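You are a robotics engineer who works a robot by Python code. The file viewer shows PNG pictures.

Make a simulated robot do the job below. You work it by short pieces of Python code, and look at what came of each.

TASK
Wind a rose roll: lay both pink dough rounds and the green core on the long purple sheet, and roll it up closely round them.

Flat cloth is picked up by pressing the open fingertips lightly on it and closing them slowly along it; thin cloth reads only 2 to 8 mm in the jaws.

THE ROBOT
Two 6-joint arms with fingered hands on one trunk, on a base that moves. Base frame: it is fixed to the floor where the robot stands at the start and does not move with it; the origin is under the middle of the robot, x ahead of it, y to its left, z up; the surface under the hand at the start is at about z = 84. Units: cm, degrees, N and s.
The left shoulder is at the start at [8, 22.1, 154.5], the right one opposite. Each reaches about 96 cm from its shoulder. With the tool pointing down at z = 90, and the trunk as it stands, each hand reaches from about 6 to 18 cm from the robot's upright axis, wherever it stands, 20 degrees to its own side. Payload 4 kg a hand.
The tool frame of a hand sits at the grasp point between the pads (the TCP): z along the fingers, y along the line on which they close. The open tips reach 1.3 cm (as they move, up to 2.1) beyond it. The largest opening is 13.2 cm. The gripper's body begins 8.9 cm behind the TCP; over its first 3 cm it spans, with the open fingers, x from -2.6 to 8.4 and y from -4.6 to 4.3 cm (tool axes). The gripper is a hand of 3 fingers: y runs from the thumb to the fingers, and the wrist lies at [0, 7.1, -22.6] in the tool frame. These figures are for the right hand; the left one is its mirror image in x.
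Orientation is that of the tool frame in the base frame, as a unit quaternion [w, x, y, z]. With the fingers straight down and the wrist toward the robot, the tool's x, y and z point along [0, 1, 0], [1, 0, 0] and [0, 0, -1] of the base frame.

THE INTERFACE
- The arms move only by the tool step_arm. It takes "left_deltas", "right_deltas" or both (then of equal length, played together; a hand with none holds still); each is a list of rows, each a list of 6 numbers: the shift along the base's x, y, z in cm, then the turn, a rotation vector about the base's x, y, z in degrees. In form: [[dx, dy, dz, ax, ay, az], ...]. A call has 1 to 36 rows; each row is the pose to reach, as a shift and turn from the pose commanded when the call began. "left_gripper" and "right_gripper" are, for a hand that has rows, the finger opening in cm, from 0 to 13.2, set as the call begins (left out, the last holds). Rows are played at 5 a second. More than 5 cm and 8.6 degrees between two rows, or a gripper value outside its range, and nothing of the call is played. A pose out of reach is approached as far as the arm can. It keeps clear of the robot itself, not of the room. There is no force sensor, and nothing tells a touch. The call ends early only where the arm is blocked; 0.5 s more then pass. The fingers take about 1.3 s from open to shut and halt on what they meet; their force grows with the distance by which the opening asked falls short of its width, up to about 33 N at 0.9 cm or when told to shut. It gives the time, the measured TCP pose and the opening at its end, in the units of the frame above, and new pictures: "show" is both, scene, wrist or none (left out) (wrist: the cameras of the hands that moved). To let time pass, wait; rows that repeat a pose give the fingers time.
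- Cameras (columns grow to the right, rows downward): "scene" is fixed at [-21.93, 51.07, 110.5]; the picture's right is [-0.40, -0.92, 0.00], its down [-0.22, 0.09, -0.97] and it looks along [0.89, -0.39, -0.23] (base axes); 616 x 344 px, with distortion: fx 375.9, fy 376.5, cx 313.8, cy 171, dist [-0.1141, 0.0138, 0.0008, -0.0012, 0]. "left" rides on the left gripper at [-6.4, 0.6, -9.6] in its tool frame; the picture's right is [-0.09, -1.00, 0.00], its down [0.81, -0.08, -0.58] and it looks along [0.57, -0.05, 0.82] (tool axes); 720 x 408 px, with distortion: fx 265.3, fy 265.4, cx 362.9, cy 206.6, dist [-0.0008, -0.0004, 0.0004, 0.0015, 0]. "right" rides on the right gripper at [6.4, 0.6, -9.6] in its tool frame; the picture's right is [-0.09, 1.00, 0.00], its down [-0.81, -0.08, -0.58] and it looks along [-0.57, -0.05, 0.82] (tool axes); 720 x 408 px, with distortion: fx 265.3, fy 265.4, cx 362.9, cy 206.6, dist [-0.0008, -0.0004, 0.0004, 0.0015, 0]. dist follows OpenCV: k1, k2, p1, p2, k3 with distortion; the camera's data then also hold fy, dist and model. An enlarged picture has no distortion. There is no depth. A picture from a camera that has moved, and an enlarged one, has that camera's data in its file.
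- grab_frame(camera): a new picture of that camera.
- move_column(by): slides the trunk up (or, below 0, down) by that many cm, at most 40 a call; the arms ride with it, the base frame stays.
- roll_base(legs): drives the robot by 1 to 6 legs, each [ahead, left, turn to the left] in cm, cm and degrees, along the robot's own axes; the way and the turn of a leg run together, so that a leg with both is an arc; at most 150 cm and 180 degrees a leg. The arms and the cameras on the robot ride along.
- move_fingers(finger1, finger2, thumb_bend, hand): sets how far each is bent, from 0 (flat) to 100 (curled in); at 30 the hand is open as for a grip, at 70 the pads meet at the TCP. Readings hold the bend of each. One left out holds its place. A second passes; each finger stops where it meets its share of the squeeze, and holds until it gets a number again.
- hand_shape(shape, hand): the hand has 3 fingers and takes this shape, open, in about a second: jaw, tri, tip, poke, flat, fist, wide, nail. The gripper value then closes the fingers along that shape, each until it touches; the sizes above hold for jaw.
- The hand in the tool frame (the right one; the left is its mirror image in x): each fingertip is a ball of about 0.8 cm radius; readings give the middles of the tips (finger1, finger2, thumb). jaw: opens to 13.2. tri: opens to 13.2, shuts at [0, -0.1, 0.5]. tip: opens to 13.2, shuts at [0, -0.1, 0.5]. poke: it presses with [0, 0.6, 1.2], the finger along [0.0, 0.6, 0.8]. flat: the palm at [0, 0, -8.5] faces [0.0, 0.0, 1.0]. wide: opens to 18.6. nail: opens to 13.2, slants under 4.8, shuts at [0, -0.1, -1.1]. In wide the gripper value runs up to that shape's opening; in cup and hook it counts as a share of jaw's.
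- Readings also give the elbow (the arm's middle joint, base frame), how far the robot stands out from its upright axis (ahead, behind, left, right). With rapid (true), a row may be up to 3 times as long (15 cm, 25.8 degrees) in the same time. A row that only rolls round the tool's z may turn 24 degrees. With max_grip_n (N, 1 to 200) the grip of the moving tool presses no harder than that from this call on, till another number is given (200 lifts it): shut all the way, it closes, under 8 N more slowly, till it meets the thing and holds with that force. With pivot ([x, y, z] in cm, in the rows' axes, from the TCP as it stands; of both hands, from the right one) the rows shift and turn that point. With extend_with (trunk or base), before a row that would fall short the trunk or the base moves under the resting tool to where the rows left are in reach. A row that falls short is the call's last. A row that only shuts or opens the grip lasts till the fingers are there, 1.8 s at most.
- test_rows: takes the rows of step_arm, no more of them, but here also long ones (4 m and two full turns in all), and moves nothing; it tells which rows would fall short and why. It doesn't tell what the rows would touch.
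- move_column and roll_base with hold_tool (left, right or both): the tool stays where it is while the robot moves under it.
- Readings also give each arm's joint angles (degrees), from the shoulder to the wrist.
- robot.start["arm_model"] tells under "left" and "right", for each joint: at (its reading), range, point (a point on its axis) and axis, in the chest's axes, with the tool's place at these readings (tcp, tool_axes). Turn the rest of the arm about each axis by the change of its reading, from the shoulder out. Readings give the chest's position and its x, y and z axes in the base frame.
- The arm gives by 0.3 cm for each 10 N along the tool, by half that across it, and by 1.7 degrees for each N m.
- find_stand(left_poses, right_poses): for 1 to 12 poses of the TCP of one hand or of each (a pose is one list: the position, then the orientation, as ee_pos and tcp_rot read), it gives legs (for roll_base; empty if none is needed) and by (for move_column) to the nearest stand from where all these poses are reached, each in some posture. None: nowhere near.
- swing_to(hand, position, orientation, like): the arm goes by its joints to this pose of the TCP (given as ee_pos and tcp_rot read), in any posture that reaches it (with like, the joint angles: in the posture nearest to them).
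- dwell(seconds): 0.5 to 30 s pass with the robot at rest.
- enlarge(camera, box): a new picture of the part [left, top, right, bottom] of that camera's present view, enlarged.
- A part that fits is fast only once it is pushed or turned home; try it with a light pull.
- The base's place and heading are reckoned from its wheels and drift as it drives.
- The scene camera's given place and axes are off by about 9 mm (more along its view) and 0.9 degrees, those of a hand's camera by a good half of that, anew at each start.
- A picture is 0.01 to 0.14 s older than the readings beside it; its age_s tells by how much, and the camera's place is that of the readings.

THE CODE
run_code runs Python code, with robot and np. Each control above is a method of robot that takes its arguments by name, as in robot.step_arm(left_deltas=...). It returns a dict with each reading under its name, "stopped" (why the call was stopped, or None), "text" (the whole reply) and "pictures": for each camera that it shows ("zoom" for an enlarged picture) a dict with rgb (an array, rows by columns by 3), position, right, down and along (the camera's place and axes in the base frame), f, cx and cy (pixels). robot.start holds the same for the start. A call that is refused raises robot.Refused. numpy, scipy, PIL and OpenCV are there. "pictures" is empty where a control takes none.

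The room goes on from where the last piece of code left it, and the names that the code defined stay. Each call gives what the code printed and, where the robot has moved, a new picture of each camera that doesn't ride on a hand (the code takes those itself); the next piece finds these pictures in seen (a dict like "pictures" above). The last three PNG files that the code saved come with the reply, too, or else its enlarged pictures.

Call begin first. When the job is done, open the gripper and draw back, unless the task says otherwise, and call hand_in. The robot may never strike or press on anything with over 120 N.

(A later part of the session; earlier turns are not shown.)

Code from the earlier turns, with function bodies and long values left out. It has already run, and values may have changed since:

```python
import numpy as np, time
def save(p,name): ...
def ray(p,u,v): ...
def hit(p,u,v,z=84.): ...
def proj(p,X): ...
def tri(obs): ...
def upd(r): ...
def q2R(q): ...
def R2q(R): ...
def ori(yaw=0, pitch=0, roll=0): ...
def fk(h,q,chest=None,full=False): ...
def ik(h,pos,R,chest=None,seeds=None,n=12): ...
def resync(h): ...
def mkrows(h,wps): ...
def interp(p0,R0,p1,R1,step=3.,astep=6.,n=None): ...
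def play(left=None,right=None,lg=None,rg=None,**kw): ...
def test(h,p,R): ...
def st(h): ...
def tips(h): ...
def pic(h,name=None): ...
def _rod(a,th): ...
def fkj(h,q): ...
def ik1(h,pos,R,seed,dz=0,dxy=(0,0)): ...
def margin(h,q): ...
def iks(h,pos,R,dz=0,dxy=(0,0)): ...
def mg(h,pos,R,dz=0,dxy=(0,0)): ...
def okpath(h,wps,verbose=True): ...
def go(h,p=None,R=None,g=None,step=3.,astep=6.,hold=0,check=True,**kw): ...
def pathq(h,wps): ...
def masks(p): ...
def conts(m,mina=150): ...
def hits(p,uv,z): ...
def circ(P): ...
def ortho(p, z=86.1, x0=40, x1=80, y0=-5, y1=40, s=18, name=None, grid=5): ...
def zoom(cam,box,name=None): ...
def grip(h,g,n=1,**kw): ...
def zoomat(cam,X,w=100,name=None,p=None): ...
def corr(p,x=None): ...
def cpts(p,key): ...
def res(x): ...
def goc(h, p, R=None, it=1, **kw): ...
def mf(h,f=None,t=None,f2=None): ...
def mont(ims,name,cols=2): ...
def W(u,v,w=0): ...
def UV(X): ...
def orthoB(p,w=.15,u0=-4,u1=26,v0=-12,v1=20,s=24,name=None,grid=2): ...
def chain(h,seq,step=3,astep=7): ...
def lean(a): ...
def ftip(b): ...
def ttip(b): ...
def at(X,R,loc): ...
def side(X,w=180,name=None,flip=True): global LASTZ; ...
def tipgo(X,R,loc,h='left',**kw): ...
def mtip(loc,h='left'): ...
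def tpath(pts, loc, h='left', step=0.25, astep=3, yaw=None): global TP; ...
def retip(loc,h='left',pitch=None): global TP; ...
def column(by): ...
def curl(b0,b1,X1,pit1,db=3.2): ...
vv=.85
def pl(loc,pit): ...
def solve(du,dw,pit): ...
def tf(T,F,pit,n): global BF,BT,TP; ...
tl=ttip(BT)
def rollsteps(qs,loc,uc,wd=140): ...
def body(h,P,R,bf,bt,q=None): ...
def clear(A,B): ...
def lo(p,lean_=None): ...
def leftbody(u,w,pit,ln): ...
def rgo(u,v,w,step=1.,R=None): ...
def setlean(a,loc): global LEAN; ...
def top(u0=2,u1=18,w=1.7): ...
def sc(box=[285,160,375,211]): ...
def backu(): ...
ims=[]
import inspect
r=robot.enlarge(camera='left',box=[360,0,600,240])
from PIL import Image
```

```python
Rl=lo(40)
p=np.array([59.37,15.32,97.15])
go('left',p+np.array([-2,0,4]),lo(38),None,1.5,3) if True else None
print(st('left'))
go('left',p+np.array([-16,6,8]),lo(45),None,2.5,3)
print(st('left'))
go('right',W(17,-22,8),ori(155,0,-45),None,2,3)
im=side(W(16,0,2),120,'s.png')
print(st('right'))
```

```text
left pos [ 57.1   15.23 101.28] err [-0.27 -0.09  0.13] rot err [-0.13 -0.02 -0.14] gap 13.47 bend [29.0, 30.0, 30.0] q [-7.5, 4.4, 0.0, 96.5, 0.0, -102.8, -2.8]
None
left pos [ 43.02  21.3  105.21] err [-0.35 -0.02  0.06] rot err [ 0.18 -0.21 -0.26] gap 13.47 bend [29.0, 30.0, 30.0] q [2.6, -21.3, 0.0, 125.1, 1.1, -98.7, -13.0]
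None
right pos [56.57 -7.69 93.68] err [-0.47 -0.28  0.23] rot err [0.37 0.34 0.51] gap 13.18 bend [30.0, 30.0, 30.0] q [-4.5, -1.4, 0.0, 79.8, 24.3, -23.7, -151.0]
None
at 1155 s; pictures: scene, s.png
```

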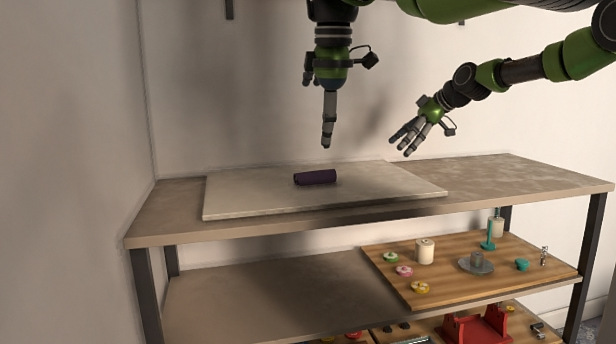

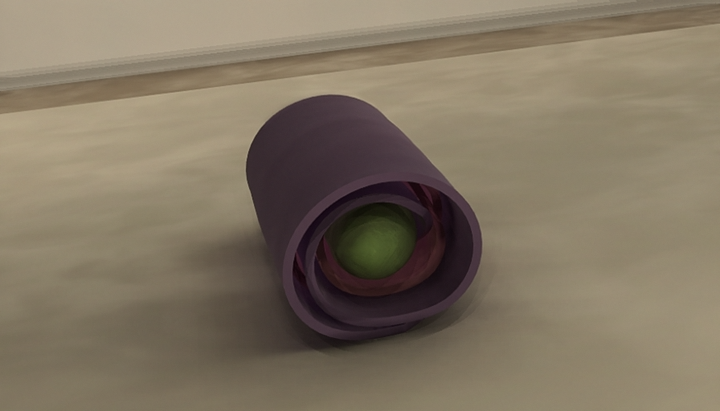

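```python
go('right',W(10,-36,12),ori(150,0,-35),None,2.5,3)
print(st('right'))
upd(robot.dwell(seconds=30))
im=side(W(16,0,2),80,'s.png')
z=zoom('scene',[282,161,352,200],'z.png')
print(st('left'))
```

```text
right pos [ 46.96 -20.12  97.87] err [-0.71 -0.17  0.42] rot err [ 0.25 -0.01  0.38] gap 13.18 bend [30.0, 30.0, 30.0] q [12.5, -16.5, 0.0, 105.1, 20.8, -40.6, -159.4]
None
left pos [ 43.01  21.16 105.03] err [-0.36 -0.16 -0.12] rot err [ 0.1  -0.2  -0.47] gap 13.47 bend [29.0, 30.0, 30.0] q [2.8, -21.2, 0.0, 125.0, 1.1, -98.6, -13.2]
None
at 1187 s; pictures: scene, s.png, z.png
```

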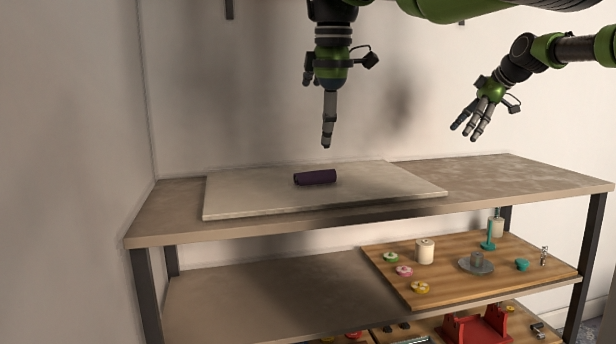

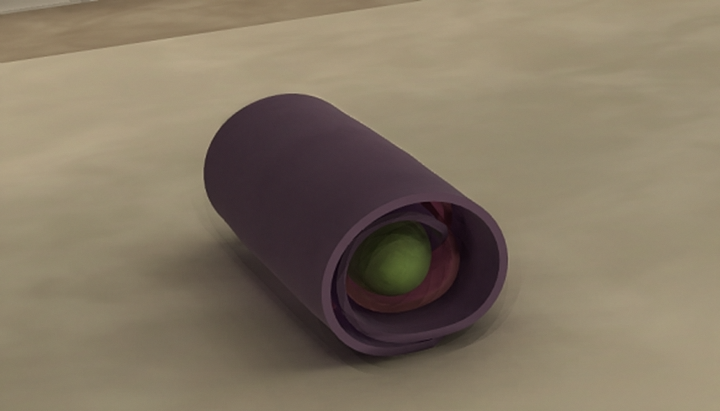

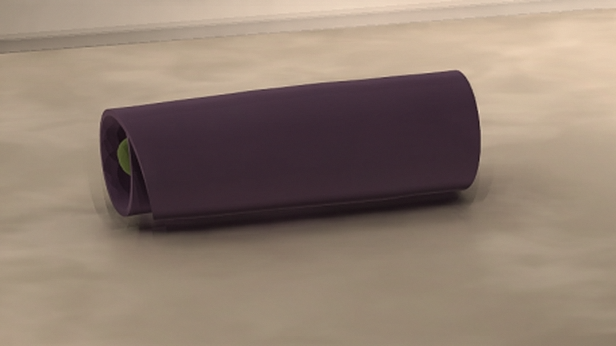

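Request:
hand_in()

```text
Handed in.
```

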